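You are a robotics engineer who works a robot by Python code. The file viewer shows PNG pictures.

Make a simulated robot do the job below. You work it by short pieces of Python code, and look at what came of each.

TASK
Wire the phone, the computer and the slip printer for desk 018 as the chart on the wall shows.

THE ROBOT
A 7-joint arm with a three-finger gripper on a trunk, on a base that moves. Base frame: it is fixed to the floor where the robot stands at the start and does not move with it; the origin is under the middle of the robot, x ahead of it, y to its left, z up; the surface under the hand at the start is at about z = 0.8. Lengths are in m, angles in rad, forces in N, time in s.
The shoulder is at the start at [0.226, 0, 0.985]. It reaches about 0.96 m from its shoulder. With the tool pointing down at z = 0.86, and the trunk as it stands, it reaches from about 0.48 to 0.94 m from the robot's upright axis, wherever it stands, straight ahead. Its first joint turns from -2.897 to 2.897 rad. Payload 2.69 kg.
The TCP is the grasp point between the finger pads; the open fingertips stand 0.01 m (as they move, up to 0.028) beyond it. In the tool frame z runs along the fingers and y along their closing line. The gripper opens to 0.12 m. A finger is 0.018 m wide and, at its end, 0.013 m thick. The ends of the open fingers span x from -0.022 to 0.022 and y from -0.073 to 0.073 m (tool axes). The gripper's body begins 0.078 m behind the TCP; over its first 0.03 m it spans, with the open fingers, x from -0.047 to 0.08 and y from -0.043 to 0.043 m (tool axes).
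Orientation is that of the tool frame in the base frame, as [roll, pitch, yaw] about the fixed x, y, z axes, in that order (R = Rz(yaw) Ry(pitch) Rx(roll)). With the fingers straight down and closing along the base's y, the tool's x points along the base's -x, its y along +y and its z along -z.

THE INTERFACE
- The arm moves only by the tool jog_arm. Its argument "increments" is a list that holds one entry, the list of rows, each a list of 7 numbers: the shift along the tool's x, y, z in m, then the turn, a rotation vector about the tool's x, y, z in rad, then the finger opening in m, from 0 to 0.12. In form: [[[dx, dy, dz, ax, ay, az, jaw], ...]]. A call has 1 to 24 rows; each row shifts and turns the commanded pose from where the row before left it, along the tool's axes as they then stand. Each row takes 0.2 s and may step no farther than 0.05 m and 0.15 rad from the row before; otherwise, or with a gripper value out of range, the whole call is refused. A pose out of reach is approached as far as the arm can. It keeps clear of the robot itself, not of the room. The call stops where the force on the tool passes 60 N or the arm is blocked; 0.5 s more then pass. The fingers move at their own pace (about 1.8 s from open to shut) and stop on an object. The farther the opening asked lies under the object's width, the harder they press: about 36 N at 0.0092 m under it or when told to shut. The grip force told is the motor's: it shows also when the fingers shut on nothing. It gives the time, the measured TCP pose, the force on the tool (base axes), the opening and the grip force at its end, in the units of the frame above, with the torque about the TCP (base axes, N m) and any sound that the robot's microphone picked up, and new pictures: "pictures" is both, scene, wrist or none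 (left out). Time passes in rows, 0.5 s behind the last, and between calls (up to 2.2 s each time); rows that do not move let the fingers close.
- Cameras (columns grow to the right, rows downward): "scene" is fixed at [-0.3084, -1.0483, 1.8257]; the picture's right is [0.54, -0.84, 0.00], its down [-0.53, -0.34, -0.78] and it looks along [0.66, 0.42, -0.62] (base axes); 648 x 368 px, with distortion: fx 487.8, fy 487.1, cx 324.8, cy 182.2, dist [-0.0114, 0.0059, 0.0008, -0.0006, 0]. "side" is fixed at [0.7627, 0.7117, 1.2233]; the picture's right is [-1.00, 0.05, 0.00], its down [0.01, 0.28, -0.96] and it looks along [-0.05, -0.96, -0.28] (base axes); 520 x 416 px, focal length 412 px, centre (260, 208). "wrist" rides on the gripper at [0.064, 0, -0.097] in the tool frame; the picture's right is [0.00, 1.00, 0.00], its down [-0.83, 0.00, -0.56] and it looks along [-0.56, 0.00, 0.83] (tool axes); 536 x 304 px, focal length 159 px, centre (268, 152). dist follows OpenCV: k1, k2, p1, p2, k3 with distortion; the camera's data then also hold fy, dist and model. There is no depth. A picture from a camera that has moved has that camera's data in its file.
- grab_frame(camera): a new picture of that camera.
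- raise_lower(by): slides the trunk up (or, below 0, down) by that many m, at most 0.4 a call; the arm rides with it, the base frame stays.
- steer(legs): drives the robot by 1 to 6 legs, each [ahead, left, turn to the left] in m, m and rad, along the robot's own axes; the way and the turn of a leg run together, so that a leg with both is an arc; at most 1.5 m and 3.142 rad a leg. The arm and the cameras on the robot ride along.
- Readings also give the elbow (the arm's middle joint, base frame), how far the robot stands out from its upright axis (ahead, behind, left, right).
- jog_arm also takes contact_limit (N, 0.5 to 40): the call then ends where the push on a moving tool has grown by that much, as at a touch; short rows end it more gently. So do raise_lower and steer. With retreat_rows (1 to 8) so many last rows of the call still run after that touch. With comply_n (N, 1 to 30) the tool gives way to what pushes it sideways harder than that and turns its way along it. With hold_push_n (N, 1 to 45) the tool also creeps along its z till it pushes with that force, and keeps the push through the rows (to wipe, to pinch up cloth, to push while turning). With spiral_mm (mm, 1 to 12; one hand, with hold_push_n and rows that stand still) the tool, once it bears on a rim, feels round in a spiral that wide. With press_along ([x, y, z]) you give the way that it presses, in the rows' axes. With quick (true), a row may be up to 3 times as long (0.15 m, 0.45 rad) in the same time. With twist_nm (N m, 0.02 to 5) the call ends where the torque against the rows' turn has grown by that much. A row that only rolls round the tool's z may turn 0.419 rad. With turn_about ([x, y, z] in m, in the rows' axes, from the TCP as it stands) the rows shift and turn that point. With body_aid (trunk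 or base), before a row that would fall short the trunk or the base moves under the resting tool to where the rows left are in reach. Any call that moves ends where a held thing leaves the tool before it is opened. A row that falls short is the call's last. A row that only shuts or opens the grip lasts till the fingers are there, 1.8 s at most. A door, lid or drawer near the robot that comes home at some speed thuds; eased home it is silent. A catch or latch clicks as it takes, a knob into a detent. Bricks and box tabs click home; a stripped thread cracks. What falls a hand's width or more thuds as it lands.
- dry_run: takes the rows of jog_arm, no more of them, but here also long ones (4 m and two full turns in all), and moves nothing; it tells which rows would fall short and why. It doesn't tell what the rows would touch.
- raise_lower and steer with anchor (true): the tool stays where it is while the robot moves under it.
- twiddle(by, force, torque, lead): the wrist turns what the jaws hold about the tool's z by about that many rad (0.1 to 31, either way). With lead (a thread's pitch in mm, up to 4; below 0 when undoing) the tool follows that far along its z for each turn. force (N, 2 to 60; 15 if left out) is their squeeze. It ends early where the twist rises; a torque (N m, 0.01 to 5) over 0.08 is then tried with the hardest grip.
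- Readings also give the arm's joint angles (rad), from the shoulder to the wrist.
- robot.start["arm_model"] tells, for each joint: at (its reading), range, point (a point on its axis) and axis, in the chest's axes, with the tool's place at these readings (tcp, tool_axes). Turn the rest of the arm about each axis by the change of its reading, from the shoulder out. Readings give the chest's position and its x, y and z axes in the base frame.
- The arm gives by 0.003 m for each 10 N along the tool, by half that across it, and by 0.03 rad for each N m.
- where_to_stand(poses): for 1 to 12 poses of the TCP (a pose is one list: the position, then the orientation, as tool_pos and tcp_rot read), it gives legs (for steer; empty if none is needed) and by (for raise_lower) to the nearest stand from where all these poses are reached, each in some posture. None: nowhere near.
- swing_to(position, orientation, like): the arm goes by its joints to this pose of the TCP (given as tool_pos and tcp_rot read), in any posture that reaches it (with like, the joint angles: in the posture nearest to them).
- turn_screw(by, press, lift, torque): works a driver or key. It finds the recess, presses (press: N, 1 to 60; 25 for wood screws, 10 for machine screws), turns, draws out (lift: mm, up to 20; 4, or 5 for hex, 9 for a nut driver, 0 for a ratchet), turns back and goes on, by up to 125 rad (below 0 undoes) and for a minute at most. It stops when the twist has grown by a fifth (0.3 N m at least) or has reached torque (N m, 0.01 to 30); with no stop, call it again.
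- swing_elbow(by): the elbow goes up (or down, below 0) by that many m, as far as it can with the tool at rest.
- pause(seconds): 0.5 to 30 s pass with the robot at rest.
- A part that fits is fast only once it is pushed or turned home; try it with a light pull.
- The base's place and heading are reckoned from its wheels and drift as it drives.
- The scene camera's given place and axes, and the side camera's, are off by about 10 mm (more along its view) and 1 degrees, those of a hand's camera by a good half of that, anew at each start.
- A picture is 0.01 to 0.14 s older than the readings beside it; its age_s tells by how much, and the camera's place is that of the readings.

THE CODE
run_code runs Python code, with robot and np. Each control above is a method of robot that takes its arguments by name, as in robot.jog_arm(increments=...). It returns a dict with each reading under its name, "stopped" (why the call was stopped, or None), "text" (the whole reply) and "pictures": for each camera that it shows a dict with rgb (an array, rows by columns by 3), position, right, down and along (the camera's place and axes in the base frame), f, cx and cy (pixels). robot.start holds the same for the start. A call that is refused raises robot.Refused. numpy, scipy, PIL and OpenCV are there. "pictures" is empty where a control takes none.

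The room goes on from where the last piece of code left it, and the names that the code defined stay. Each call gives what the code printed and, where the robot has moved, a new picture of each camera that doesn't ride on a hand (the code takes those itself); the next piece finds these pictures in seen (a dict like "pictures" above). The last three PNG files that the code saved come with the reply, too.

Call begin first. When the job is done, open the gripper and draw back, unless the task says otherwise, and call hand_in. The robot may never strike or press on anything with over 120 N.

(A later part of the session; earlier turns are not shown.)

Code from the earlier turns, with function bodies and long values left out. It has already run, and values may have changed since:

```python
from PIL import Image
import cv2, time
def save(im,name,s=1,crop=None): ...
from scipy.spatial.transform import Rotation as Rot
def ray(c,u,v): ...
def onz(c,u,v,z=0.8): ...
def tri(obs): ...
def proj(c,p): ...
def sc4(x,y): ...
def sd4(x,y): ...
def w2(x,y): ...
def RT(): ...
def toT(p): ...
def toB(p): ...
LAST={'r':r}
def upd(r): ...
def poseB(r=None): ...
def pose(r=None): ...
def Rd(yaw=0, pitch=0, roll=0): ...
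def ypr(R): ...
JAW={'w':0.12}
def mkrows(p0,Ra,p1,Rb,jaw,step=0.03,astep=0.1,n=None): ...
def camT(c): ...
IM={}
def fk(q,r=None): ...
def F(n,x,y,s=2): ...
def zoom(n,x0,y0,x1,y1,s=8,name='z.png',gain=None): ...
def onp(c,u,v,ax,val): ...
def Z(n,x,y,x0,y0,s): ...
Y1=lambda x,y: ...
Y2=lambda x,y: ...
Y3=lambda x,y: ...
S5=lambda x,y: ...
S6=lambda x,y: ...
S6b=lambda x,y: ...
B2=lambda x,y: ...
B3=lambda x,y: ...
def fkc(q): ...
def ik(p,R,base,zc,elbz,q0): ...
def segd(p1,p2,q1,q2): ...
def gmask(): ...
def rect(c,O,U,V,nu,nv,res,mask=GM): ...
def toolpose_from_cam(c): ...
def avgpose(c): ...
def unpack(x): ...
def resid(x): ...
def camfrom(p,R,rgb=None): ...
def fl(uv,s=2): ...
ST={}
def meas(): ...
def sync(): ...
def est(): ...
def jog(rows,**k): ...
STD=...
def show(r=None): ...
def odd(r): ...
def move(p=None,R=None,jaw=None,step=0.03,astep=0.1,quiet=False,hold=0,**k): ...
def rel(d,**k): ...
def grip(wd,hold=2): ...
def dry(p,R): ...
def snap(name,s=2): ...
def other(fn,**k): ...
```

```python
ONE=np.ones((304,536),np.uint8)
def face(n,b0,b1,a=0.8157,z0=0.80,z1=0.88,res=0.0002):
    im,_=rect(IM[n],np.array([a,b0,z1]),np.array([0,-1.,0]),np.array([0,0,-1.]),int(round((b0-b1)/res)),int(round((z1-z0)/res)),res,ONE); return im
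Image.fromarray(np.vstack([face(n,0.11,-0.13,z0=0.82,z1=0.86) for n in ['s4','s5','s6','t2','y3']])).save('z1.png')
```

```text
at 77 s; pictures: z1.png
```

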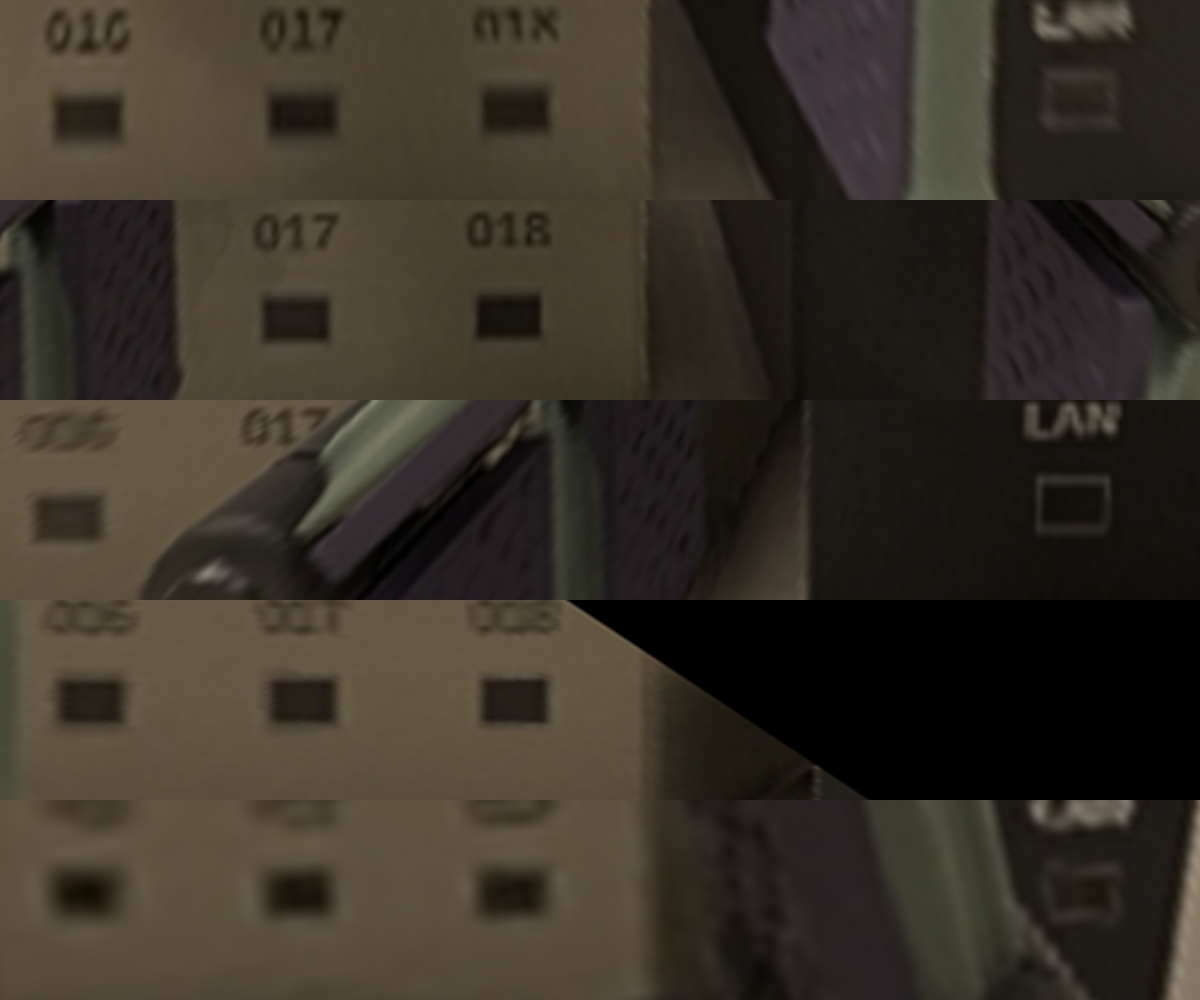

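```python
move([0.56,-0.11,0.87],Rd(135,0),step=0.015,astep=0.07); snap('t5')
move([0.63,-0.10,0.86],Rd(180,0),step=0.015,astep=0.07); snap('t6')
def ext(name='e.png',sc=(200,150,380,330),sd=(220,170,430,300)):
    a=robot.grab_frame(camera='scene')['pictures']['scene']['rgb'][sc[1]:sc[3],sc[0]:sc[2]]
    b=robot.grab_frame(camera='side')['pictures']['side']['rgb'][sd[1]:sd[3],sd[0]:sd[2]]
    H=600
    Image.fromarray(np.hstack([cv2.resize(np.ascontiguousarray(x),(int(x.shape[1]*H/x.shape[0]),H),interpolation=cv2.INTER_CUBIC) for x in (a,b)])).save(name)
ext()
```

```text
t 79.7 T [ 0.56   -0.1103  0.8694] ypr [135.3  -0.1  -0.1] F [-0.2  0.1 -0.2] w 0.0123 22.3 elb [0.472 0.244 1.1  ] q [-0.85  1.88  1.33  2.25  1.19  1.55 -0.64] 
t 82.5 T [ 0.63   -0.1003  0.8595] ypr [179.9   0.2   0.3] F [ 0.1 -0.4 -0.4] w 0.0123 22.4 elb [0.483 0.23  1.097] q [-0.81  1.89  1.44  2.05  1.22  1.53 -1.23]
at 83 s; pictures: scene, side, t5.png, t6.png, e.png
```

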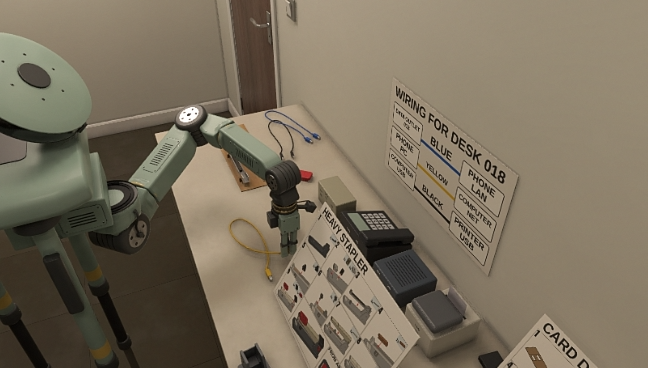

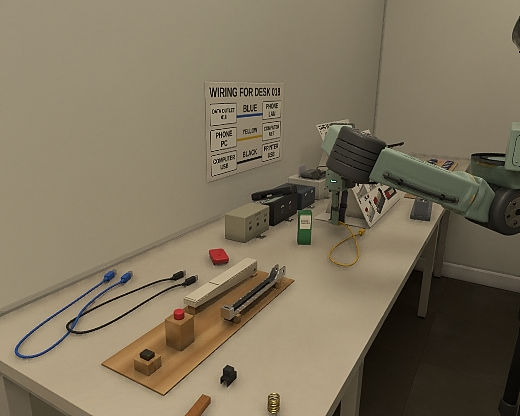

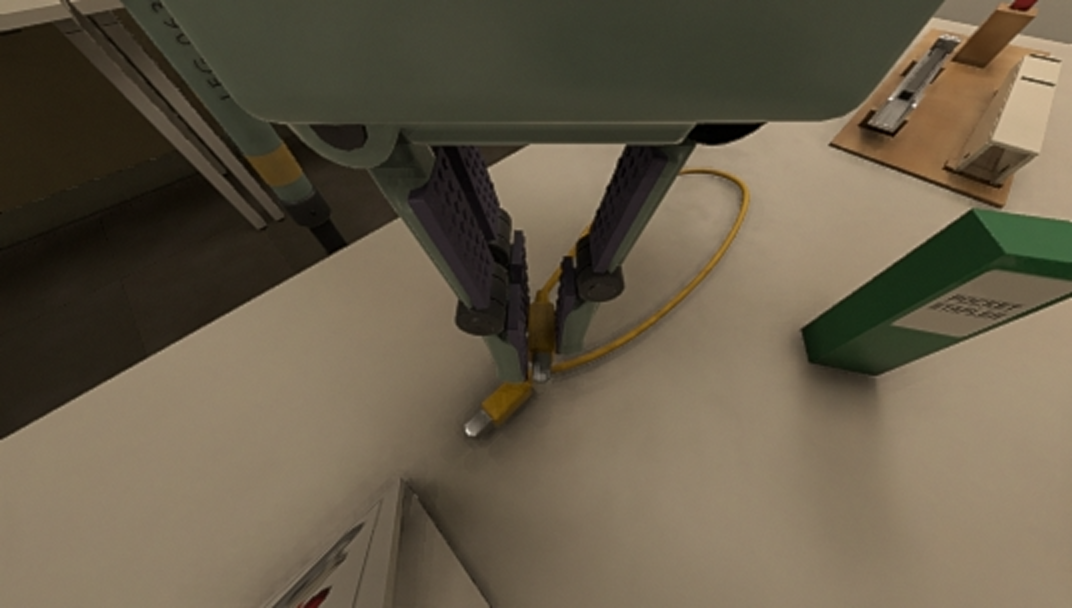

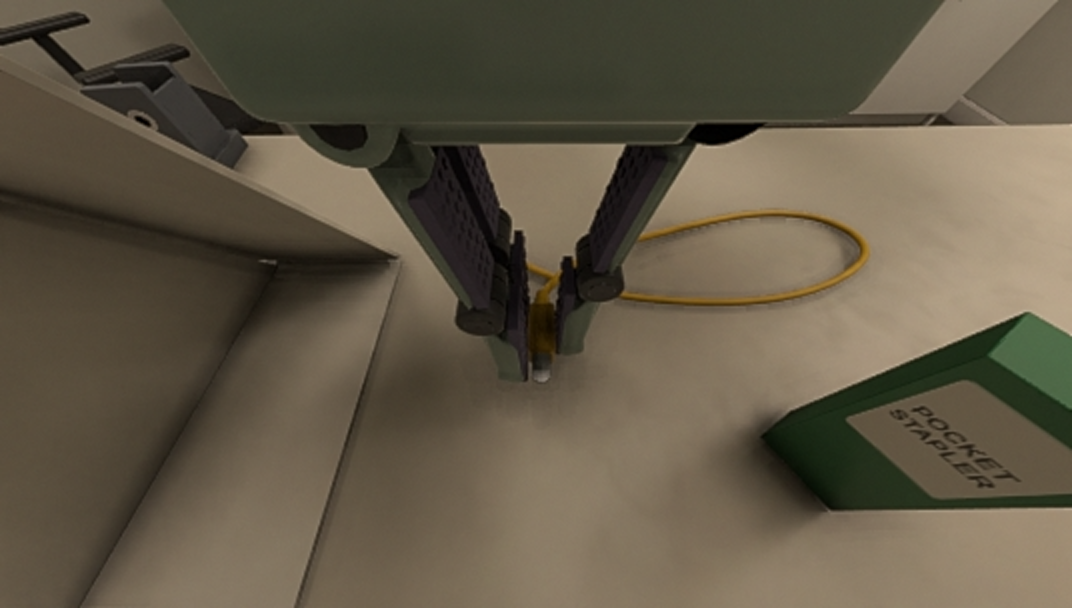

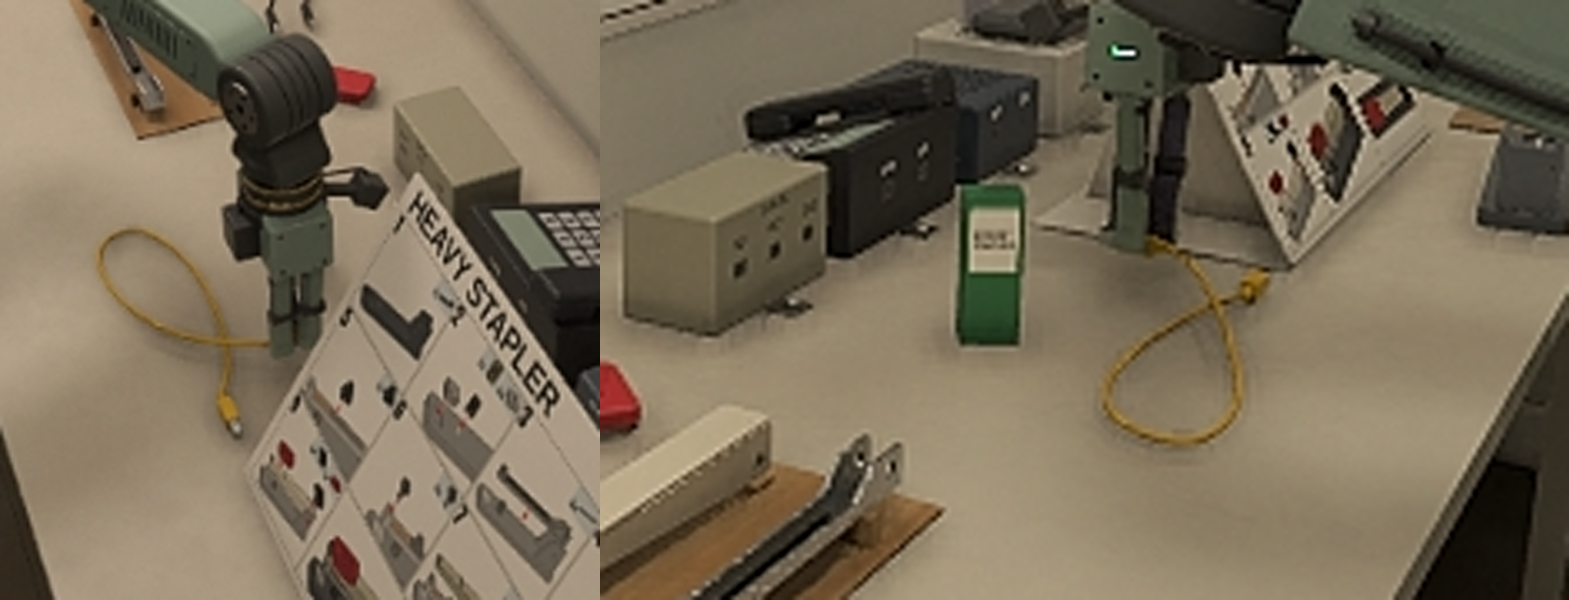

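```python
move([0.63,-0.10,0.8315],step=0.01)
grip(0.045,1); snap('t7')
```

```text
t 83.5 T [ 0.6309 -0.1002  0.8328] ypr [179.8   0.2   0.3] F [0.2 0.  0.1] w 0.0123 22.0 elb [0.484 0.232 1.085] q [-0.81  1.86  1.5   2.07  1.27  1.49 -1.25] 
t 84.7 T [ 0.6298 -0.0999  0.8324] ypr [-179.7    0.2    0.3] F [-0.5 -0.8  0.6] w 0.0453 0.0 elb [0.486 0.231 1.083] q [-0.81  1.87  1.5   2.07  1.27  1.49 -1.25] 
   >> mean force: [-0.08, -0.04, -0.3]
at 85 s; pictures: scene, side, t7.png
```

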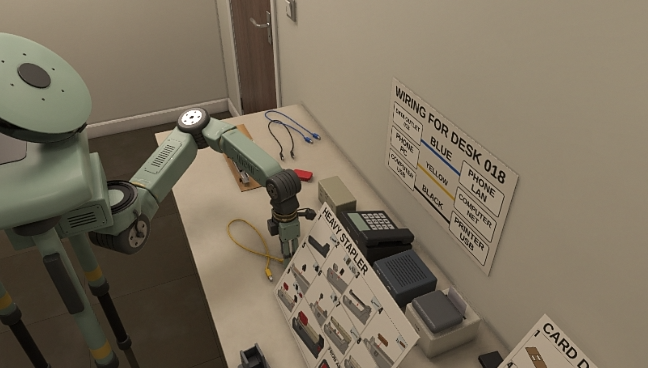

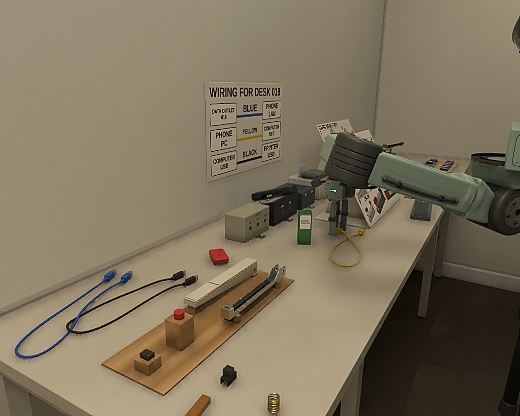

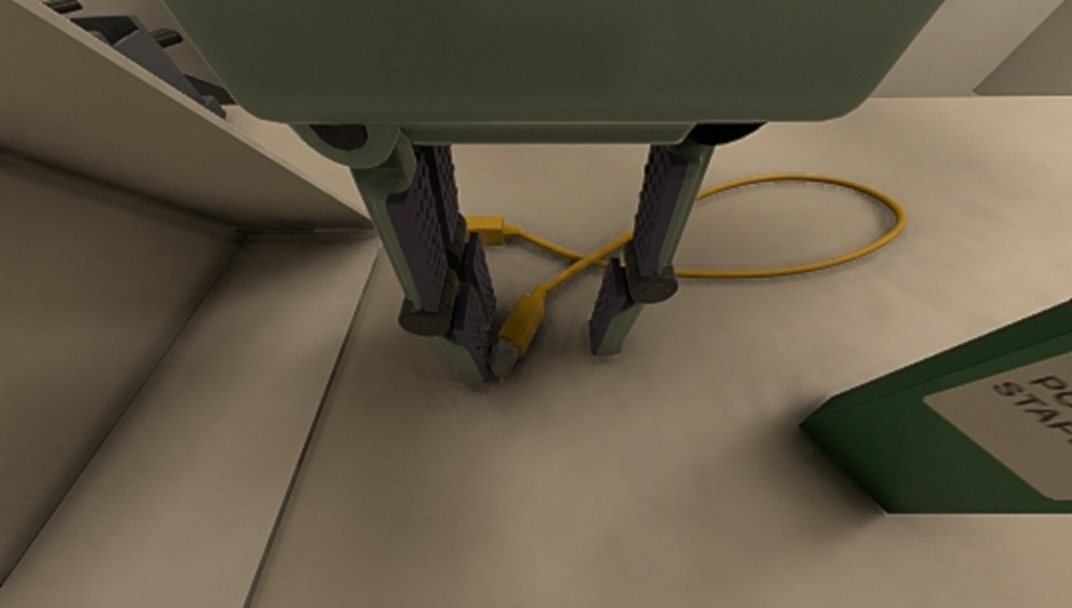

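```python
rel([0,0,0.04],step=0.01); snap('t8')
move([0.62,-0.08,0.89],Rd(90,0),jaw=0.09,quiet=True)
move([0.62,-0.08,0.87],Rd(0,0)); snap('t9')
```

```text
t 86.0 T [ 0.6276 -0.1012  0.8721] ypr [-179.7    0.1    0.3] F [0.5 0.3 0.3] w 0.0453 0.0 elb [0.479 0.231 1.102] q [-0.82  1.91  1.42  2.04  1.2   1.54 -1.24] 
t 93.4 T [ 0.6209 -0.0787  0.8694] ypr [ 0.3  0.  -0. ] F [-0.4 -0.1 -0.2] w 0.0899 0.1 elb [0.479 0.251 1.057] q [-0.85  1.75  1.33  2.09  1.3   1.68  1.87]
at 93 s; pictures: scene, side, t8.png, t9.png
```

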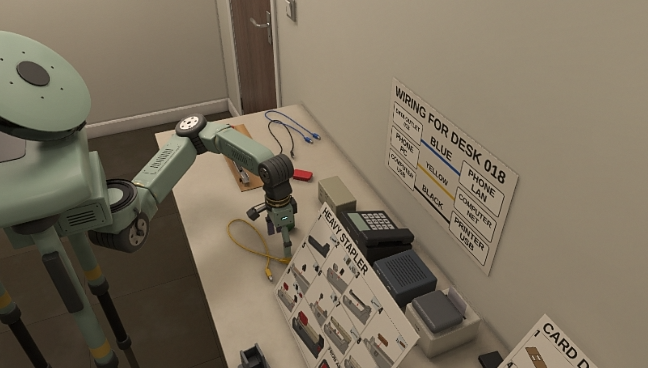

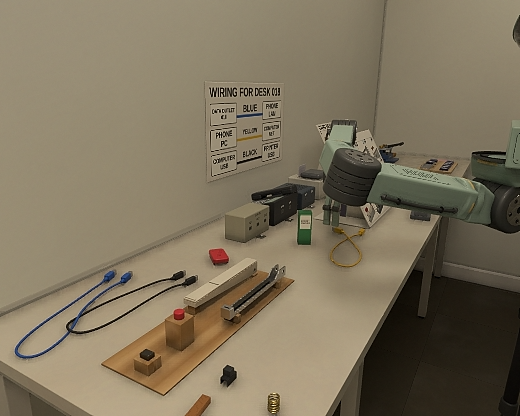

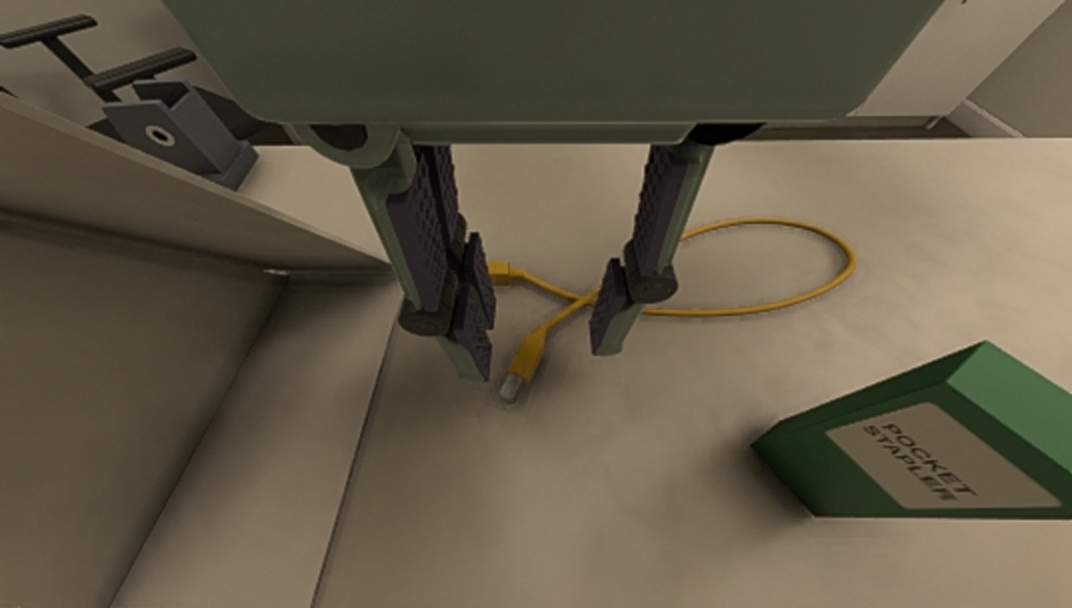

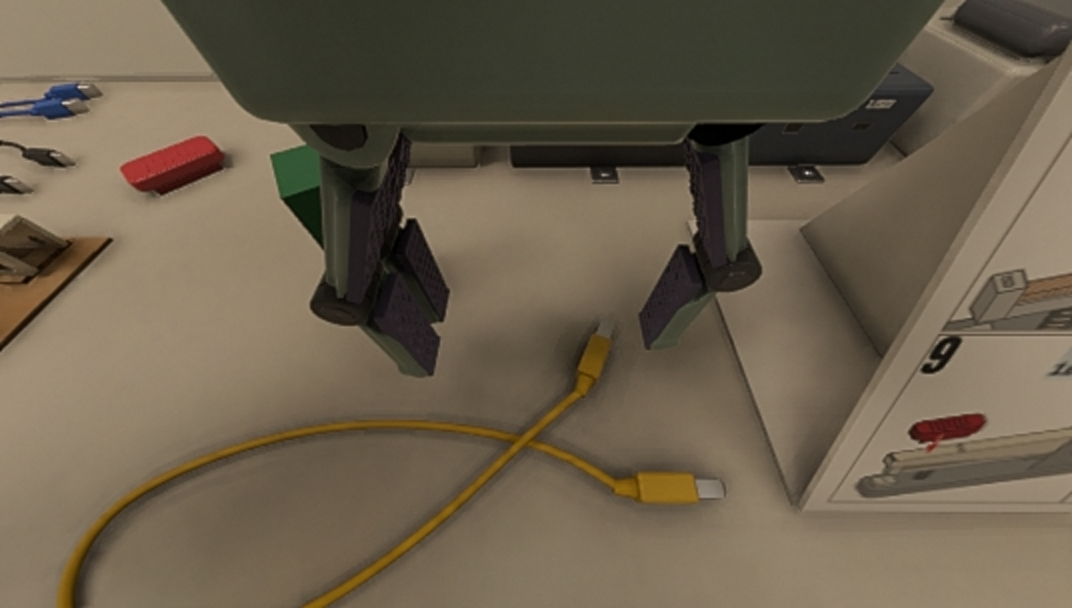

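```python
def crop(n,x0,y0,x1,y1,s=8,g=1.0):
    a=IM[n]['rgb'][::-1,::-1][y0:y1,x0:x1].astype(float)*g
    return cv2.resize(np.clip(a,0,255).astype(np.uint8),None,fx=s,fy=s,interpolation=cv2.INTER_CUBIC)
Image.fromarray(np.hstack([crop('t7',235,135,290,205,8,1.6),crop('t8',235,145,290,215,8,1.6),crop('t9',270,145,325,215,8,1.6)])).save('z1.png')
```

```text
at 93 s; pictures: z1.png
```

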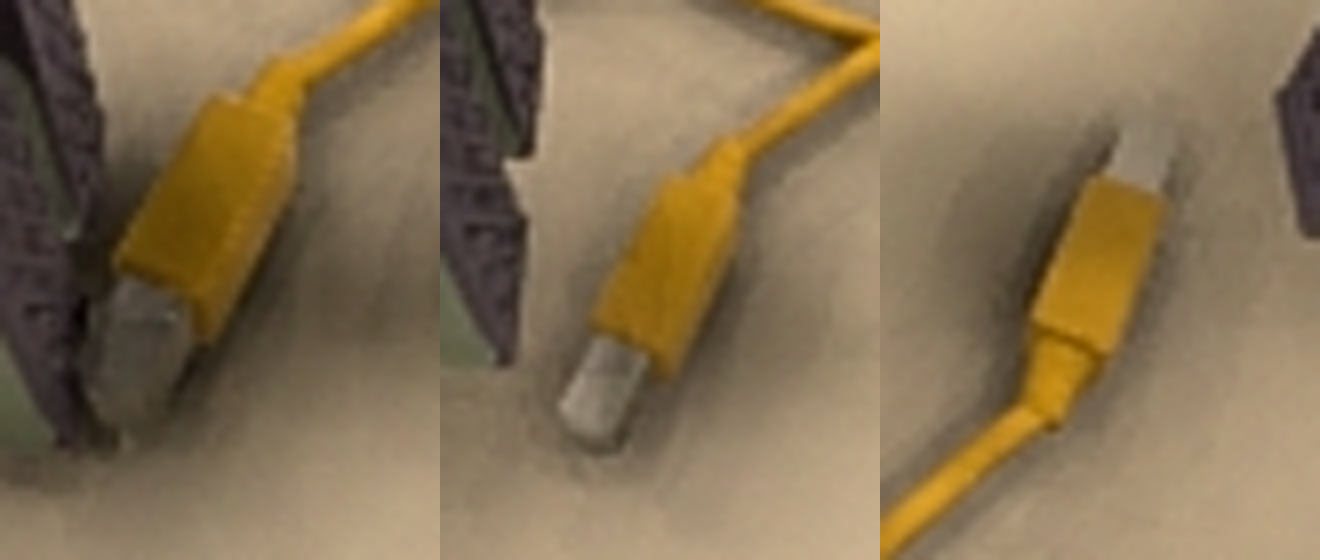

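```python
def plugpose(n,rear,front,z,x0=0,y0=0,s=2):
    Rr=np.array([onz(*Z(n,x,y,x0,y0,s),z) for x,y in rear]);Fr=np.array([onz(*Z(n,x,y,x0,y0,s),z) for x,y in front])
    r_,f_=Rr.mean(0),Fr.mean(0);d=f_-r_
    yaw=np.degrees(np.arctan2(d[1],d[0]))
    print('rear',r_,'front',f_,'len %.4f'%np.linalg.norm(d),'yaw %.1f'%yaw,'widths',np.linalg.norm(Rr[0]-Rr[-1]).round(4),np.linalg.norm(Fr[0]-Fr[-1]).round(4))
    return (r_+f_)/2,yaw
c,yaw=plugpose('t9',[(152,322),(228,355)],[(217,177),(286,202)],0.815,270,145,8)
R=Rd(yaw,0);ey=R[:,1]
g=0.045
# double fingers (+y) push toward -y ; pad at +g/2
p0=c+ey*(0.006+0.003-g/2);p0[2]=0.828+0.008
move(p0+[0,0,0.03],R,jaw=g,quiet=True)
move(p0,R,step=0.01);snap('u0',0)
ims=[crop('u0',220,130,320,210,4,1.5)]
for i in range(5):
    rel(-ey*0.007+np.array([0,0,0.0014]),step=0.003,quiet=True);snap('u%d'%(i+1),0);ims.append(crop('u%d'%(i+1),220,130,320,210,4,1.5))
Image.fromarray(np.vstack([np.hstack(ims[:3]),np.hstack(ims[3:])])).save('z1.png')
show()
```

```text
rear [ 0.6133 -0.1042  0.815 ] front [ 0.6357 -0.1147  0.815 ] len 0.0248 yaw -25.0 widths 0.0108 0.0103
t 95.8 T [ 0.6206 -0.1206  0.8359] ypr [-25.2  -0.1   0. ] F [-0.5  0.5  0.1] w 0.045 0.1 elb [0.515 0.22  1.03 ] q [-0.73  1.68  1.4   2.09  1.38  1.67  2.22] 
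t 100.9 T [ 0.6052 -0.1512  0.8429] ypr [-25.2  -0.    0.1] F [ 0.1 -0.9  0. ] w 0.045 0.3 elb [0.525 0.196 1.037] q [-0.66  1.7   1.38  2.1   1.36  1.66  2.14]
at 101 s; pictures: scene, side, z1.png
```

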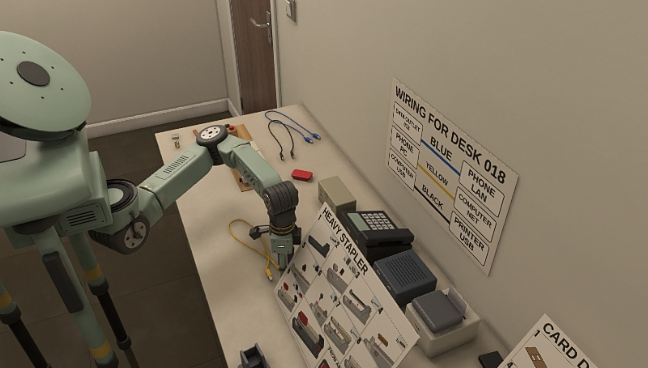

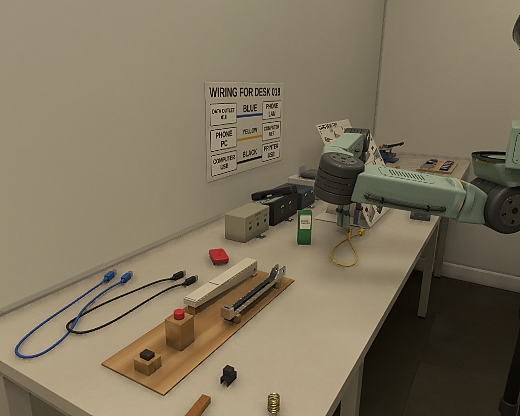

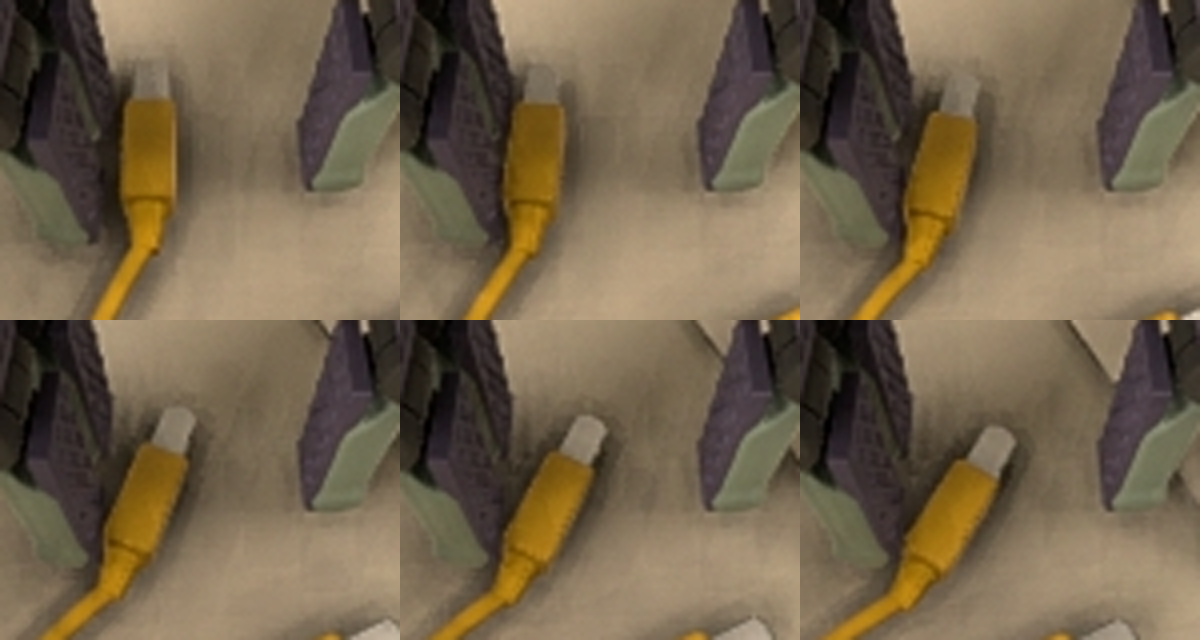

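```python
rel([0,0.02,0.012],step=0.01,quiet=True)
move([0.61,-0.10,0.88],Rd(-25,0),jaw=0.06); snap('u6')
# obstacle model (T frame, first stand): boxes as (centre, half, R)
def box(lo,hi): lo=np.array(lo,float);hi=np.array(hi,float);return ((lo+hi)/2,(hi-lo)/2,np.eye(3))
def slab(p0,p1,b0,b1,th,side):
    p0=np.array(p0);p1=np.array(p1);d=p1-p0;L=np.linalg.norm(d);d=d/L;n=np.array([d[1],-d[0]])*side
    c=(p0+p1)/2+n*th/2
    return (np.array([c[0],(b0+b1)/2,c[1]]),np.array([L/2,abs(b0-b1)/2,th/2]),np.array([[d[0],0,n[0]],[0,1,0],[d[1],0,n[1]]]))
OB={'board':slab((0.5545,0.805),(0.7043,1.0663),-0.194,-0.625,0.006,1),
    'wedge':slab((0.737,0.803),(0.675,1.015),-0.278,-0.54,0.02,-1),
    'outlet':box((0.8155,-0.02,0.8),(0.89,0.12,0.876)),
    'phone':box((0.8155,-0.225,0.8),(0.96,-0.048,0.885)),
    'handset':box((0.81,-0.23,0.88),(0.98,-0.175,0.925)),
    'comp':box((0.8155,-0.385,0.8),(0.95,-0.235,0.872)),
    'printer':box((0.8155,-0.56,0.8),(0.97,-0.41,0.885)),
    'lid':box((0.825,-0.54,0.88),(0.94,-0.43,0.905)),
    'green':box((0.655,0.0,0.8),(0.70,0.05,0.90)),
    'red':box((0.78,0.16,0.8),(0.86,0.24,0.825)),
    'jig':box((0.60,0.25,0.8),(0.735,0.62,0.87)),
    'wall':box((1.0,-2,0),(1.2,2,2.5))}
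def bdist(Pts,B):
    c,h,R=B;q=np.abs((Pts-c)@R)-h
    return np.linalg.norm(np.maximum(q,0),axis=1)+np.minimum(q.max(1),0)
def boxpts(lo,hi,st=0.008):
    g=[np.linspace(l,h,max(2,int(np.ceil((h-l)/st))+1)) for l,h in zip(lo,hi)]
    return np.stack(np.meshgrid(*g),-1).reshape(-1,3)
def handpts(jaw):
    tipz=0.028 if jaw<0.1 else 0.02
    return {'fing':np.vstack([boxpts((-0.022,jaw/2,-0.078),(0.022,jaw/2+0.013,tipz)),boxpts((-0.009,-jaw/2-0.013,-0.078),(0.009,-jaw/2,tipz))]),
     'body':boxpts((-0.03,-0.043,-0.15),(0.03,0.043,-0.078)),'side':boxpts((-0.05,-0.03,-0.145),(-0.03,0.03,-0.09)),
     'cam':boxpts((0.03,-0.018,-0.14),(0.092,0.018,-0.09)),'wrist':boxpts((-0.045,-0.045,-0.28),(0.045,0.045,-0.15))}
def clear(p,R,jaw=None,skip=(),n=3):
    out=[]
    for k,H in handpts(JAW['w'] if jaw is None else jaw).items():
        W=H@R.T+p
        for o,B in OB.items():
            if o not in skip: out.append((round(float(bdist(W,B).min()),3),k,o))
    return sorted(out)[:n]
def armclear(r=None):
    r=r or LAST['r'];t,Rt,pts,axs=fkc(r['joint angles']);C=np.array(r['chest axes']).T;cp=np.array(r['chest position'])
    pts=[toT(cp+C@x) for x in pts];a5=RT().T@C@axs[4];out=[]
    for nm,A,Bp in(('fore',pts[5],pts[5]-a5*0.36),('upper',pts[1],pts[3])):
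        W=A+(Bp-A)*np.linspace(0,1,50)[:,None]
        for o,B in OB.items(): d=bdist(W,B);out.append((round(float(d.min()),3),nm,o,round(d.argmin()/49,2)))
    return sorted(out)[:2]
print(clear(np.array([0.6052,-0.1512,0.8429]),Rd(-25),0.045)); print(armclear())
print(clear(np.array([0.775,-0.16,0.862]),Rd(0),0.012),clear(np.array([0.795,-0.16,0.862]),Rd(0),0.012))
```

```text
t 102.7 T [ 0.6092 -0.1006  0.8806] ypr [-24.8   0.   -0.1] F [-0.4  0.2 -0.3] w 0.0598 0.1 elb [0.494 0.24  1.05 ] q [-0.79  1.73  1.29  2.1   1.29  1.73  2.23] 
[(-0.003, 'side', 'board'), (0.003, 'body', 'board'), (0.007, 'fing', 'board')]
[(0.142, 'fore', 'board', np.float64(0.0)), (0.202, 'fore', 'jig', np.float64(1.0))]
[(0.016, 'body', 'handset'), (0.018, 'cam', 'board'), (0.019, 'fing', 'phone')] [(-0.002, 'fing', 'phone'), (0.006, 'fing', 'handset'), (0.015, 'body', 'handset')]
at 103 s; pictures: scene, side, u6.png
```

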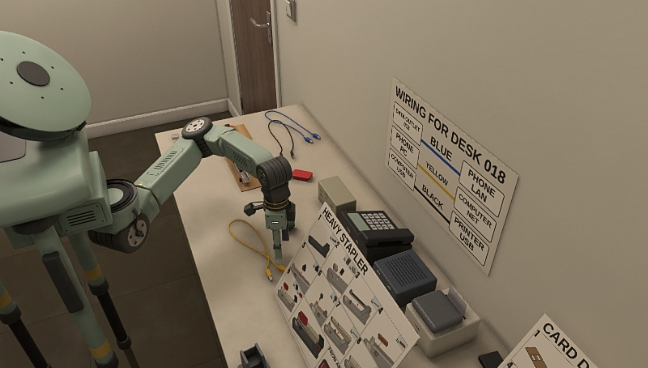

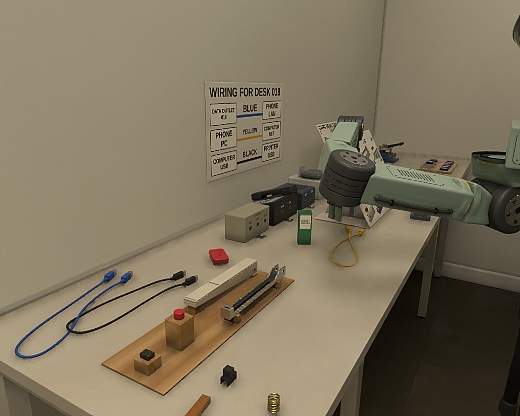

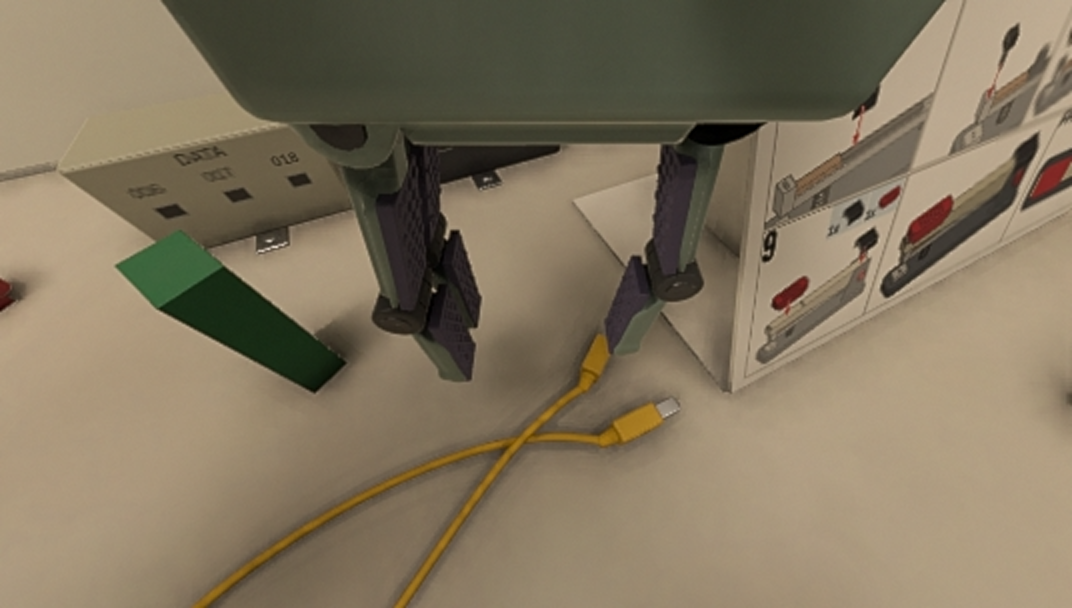

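```python
print(onz(*F('u6',729,391),0.805),onz(*F('u6',573,201),0.803))
move([0.60,-0.11,0.865],Rd(-45,0),jaw=0.04); snap('u7',0); print(clear(*est()))
zoom('u7',230,130,330,230,10,'z1.png',99.9)
```

```text
[ 0.5551 -0.1971  0.805 ] [ 0.7455 -0.1951  0.803 ]
t 103.9 T [ 0.5996 -0.1098  0.8641] ypr [-45.  -0.   0.] F [-0.3  0.5 -0.3] w 0.0398 0.1 elb [0.502 0.233 1.031] q [-0.77  1.68  1.3   2.14  1.33  1.74  2.54] 
[(0.036, 'side', 'board'), (0.049, 'body', 'board'), (0.054, 'fing', 'board')]
at 104 s; pictures: scene, side, z1.png
```

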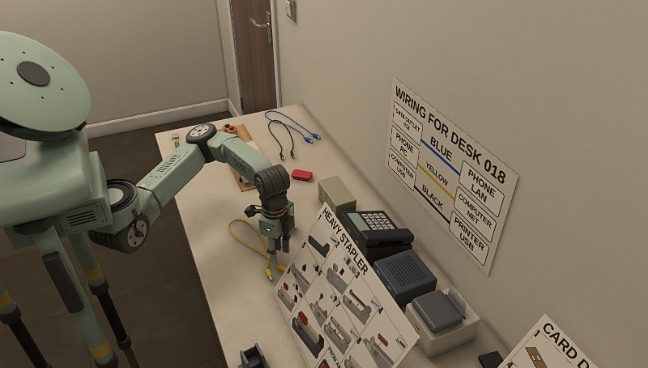

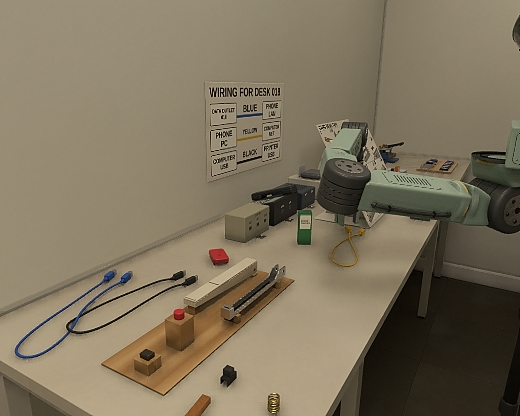

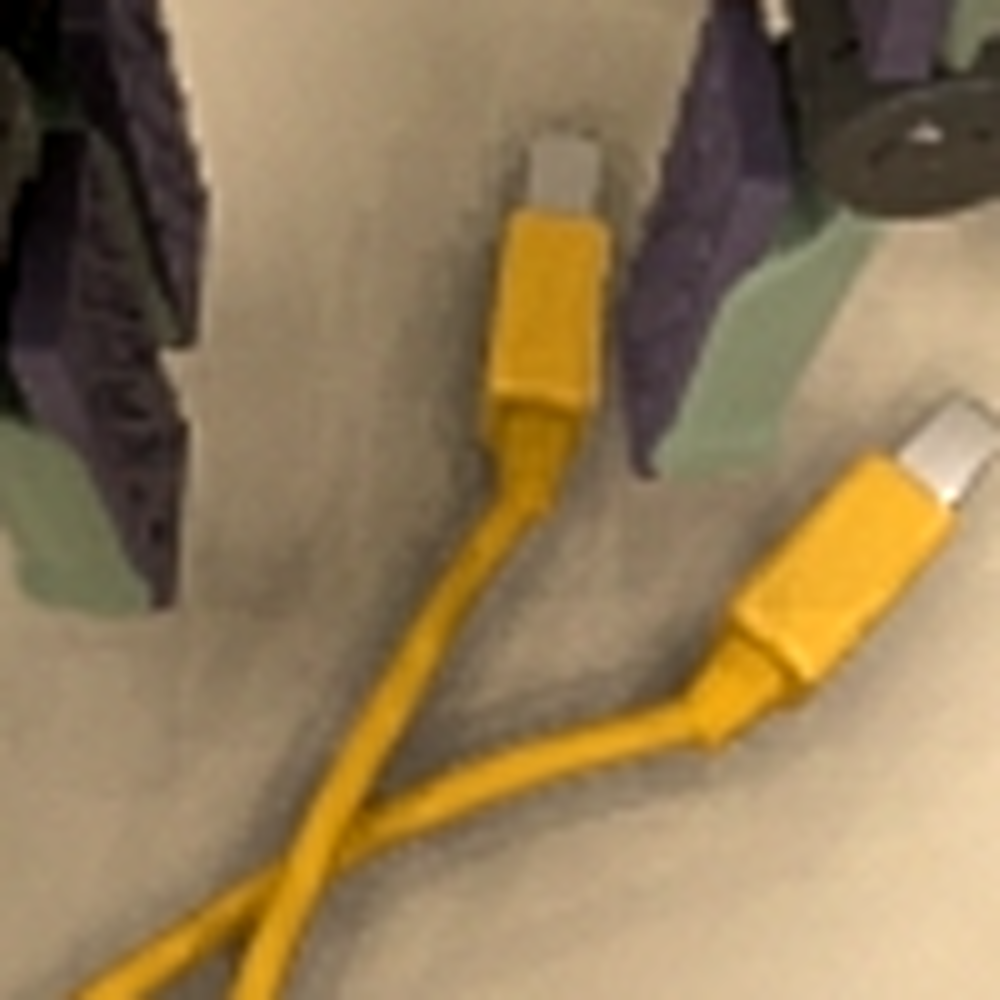

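```python
c,yaw=plugpose('u7',[(490,392),(597,402)],[(510,212),(610,218)],0.815,230,130,10)
R=Rd(yaw,0);fw=-R[:,0]
p=c+fw*0.0125-fw*0.022;p[2]=0.8305
print(p,clear(p,R,0.03))
move(p+[0,0,0.025],R,jaw=0.028,quiet=True); move(p,R,step=0.008); snap('v0',0)
grip(0.016,0);grip(0.002,3); snap('v1',0)
rel([0,0.01,0.035],step=0.01); snap('v2',0)
Image.fromarray(np.hstack([crop(n,240,120,305,210,7,1.6) for n in('v0','v1','v2')])).save('z1.png')
```

```text
rear [ 0.5965 -0.1284  0.815 ] front [ 0.6114 -0.1477  0.815 ] len 0.0244 yaw -52.3 widths 0.0118 0.0119
[ 0.5981 -0.1305  0.8305] [(0.013, 'side', 'board'), (0.028, 'body', 'board'), (0.038, 'wrist', 'board')]
t 105.9 T [ 0.5981 -0.1303  0.831 ] ypr [-52.3  -0.2   0.1] F [ 0.6 -0.1  0.7] w 0.0281 0.1 elb [0.513 0.217 1.013] q [-0.72  1.64  1.37  2.15  1.4   1.7   2.62] 
t 106.5 T [ 0.5982 -0.1302  0.831 ] ypr [-52.3  -0.1   0.1] F [-0.2 -0.1 -0.7] w 0.0165 0.0 elb [0.513 0.217 1.013] q [-0.72  1.64  1.37  2.15  1.4   1.7   2.62] 
   >> mean force: [0.3, -0.09, 0.1]
t 108.2 T [ 0.5982 -0.1302  0.8309] ypr [-52.3  -0.2   0.1] F [-0.1 -0.1 -0.1] w 0.0118 35.4 elb [0.513 0.217 1.013] q [-0.72  1.64  1.37  2.15  1.4   1.7   2.62] 
   >> mean force: [-0.02, -0.09, -0.11]
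t 109.5 T [ 0.5974 -0.1212  0.866 ] ypr [-52.3  -0.1   0. ] F [-0.7  0.2 -0.1] w 0.0118 35.4 elb [0.509 0.225 1.031] q [-0.74  1.68  1.29  2.13  1.33  1.75  2.64]
at 109 s; pictures: scene, side, z1.png
```

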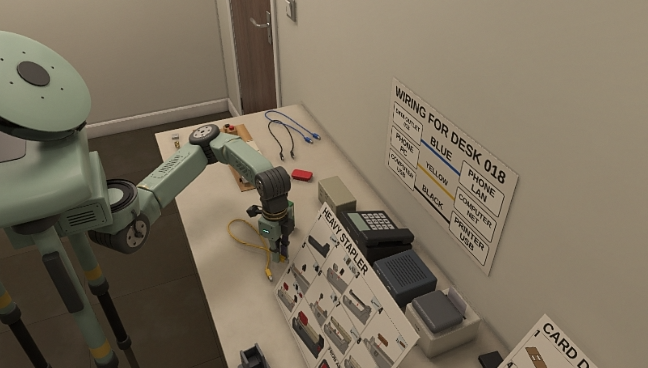

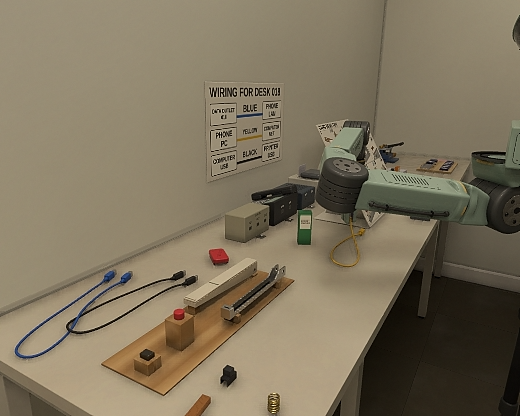

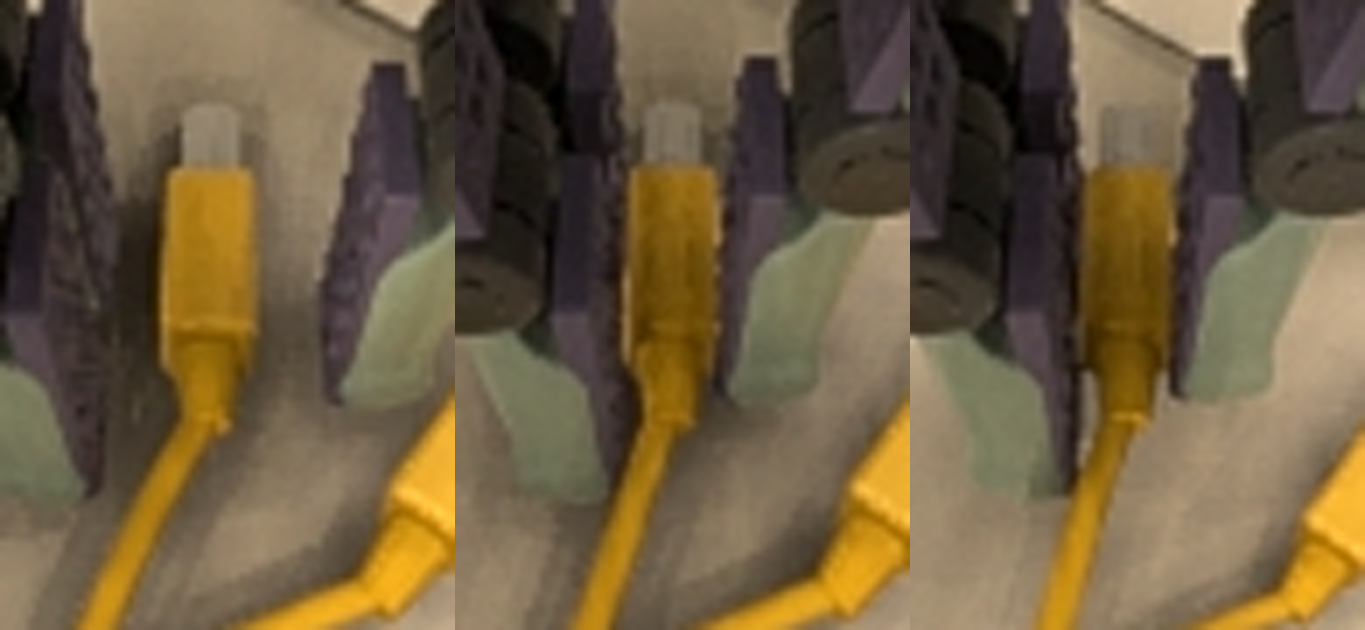

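```python
def pathclear(p1,R1,jaw=None,skip=(),n=6):
    p0,Ra=est();rv=Rot.from_matrix(Ra.T@R1).as_rotvec()
    return min(clear(p0+(np.array(p1)-p0)*t,Ra@Rot.from_rotvec(rv*t).as_matrix(),jaw,skip,1)[0] for t in np.linspace(0,1,n+1)[1:])
def safe(p,R=None,lim=0.008,skip=(),**k):
    R=est()[1] if R is None else R
    c=pathclear(p,R,k.get('jaw'),skip)
    if c[0]<lim: raise Exception('clearance %s'%(c,))
    r=move(p,R,**k)
    if not k.get('quiet'): print('    clr',c,armclear()[0])
    return r
safe([0.66,-0.12,0.865],Rd(-5,0),step=0.012,astep=0.06); snap('v3')
safe([0.72,-0.13,0.865],Rd(0,0),step=0.012); snap('v4');ext()
```

```text
t 112.6 T [ 0.6597 -0.1204  0.8648] ypr [-5.1 -0.  -0.1] F [ 0.5 -0.2  0.8] w 0.0118 35.6 elb [0.514 0.21  1.05 ] q [-0.7   1.74  1.38  1.94  1.34  1.69  1.98] 
    clr (0.018, 'wrist', 'board') (0.092, 'fore', 'board', np.float64(0.0))
t 114.3 T [ 0.7209 -0.1306  0.8649] ypr [ 0.2  0.2 -0.4] F [ 0.7 -0.3 -0.4] w 0.0118 36.0 elb [0.537 0.18  1.047] q [-0.6   1.74  1.42  1.72  1.38  1.68  2.01] 
    clr (0.019, 'wrist', 'board') (0.076, 'fore', 'board', np.float64(0.0))
at 114 s; pictures: scene, side, v3.png, v4.png, e.png
```

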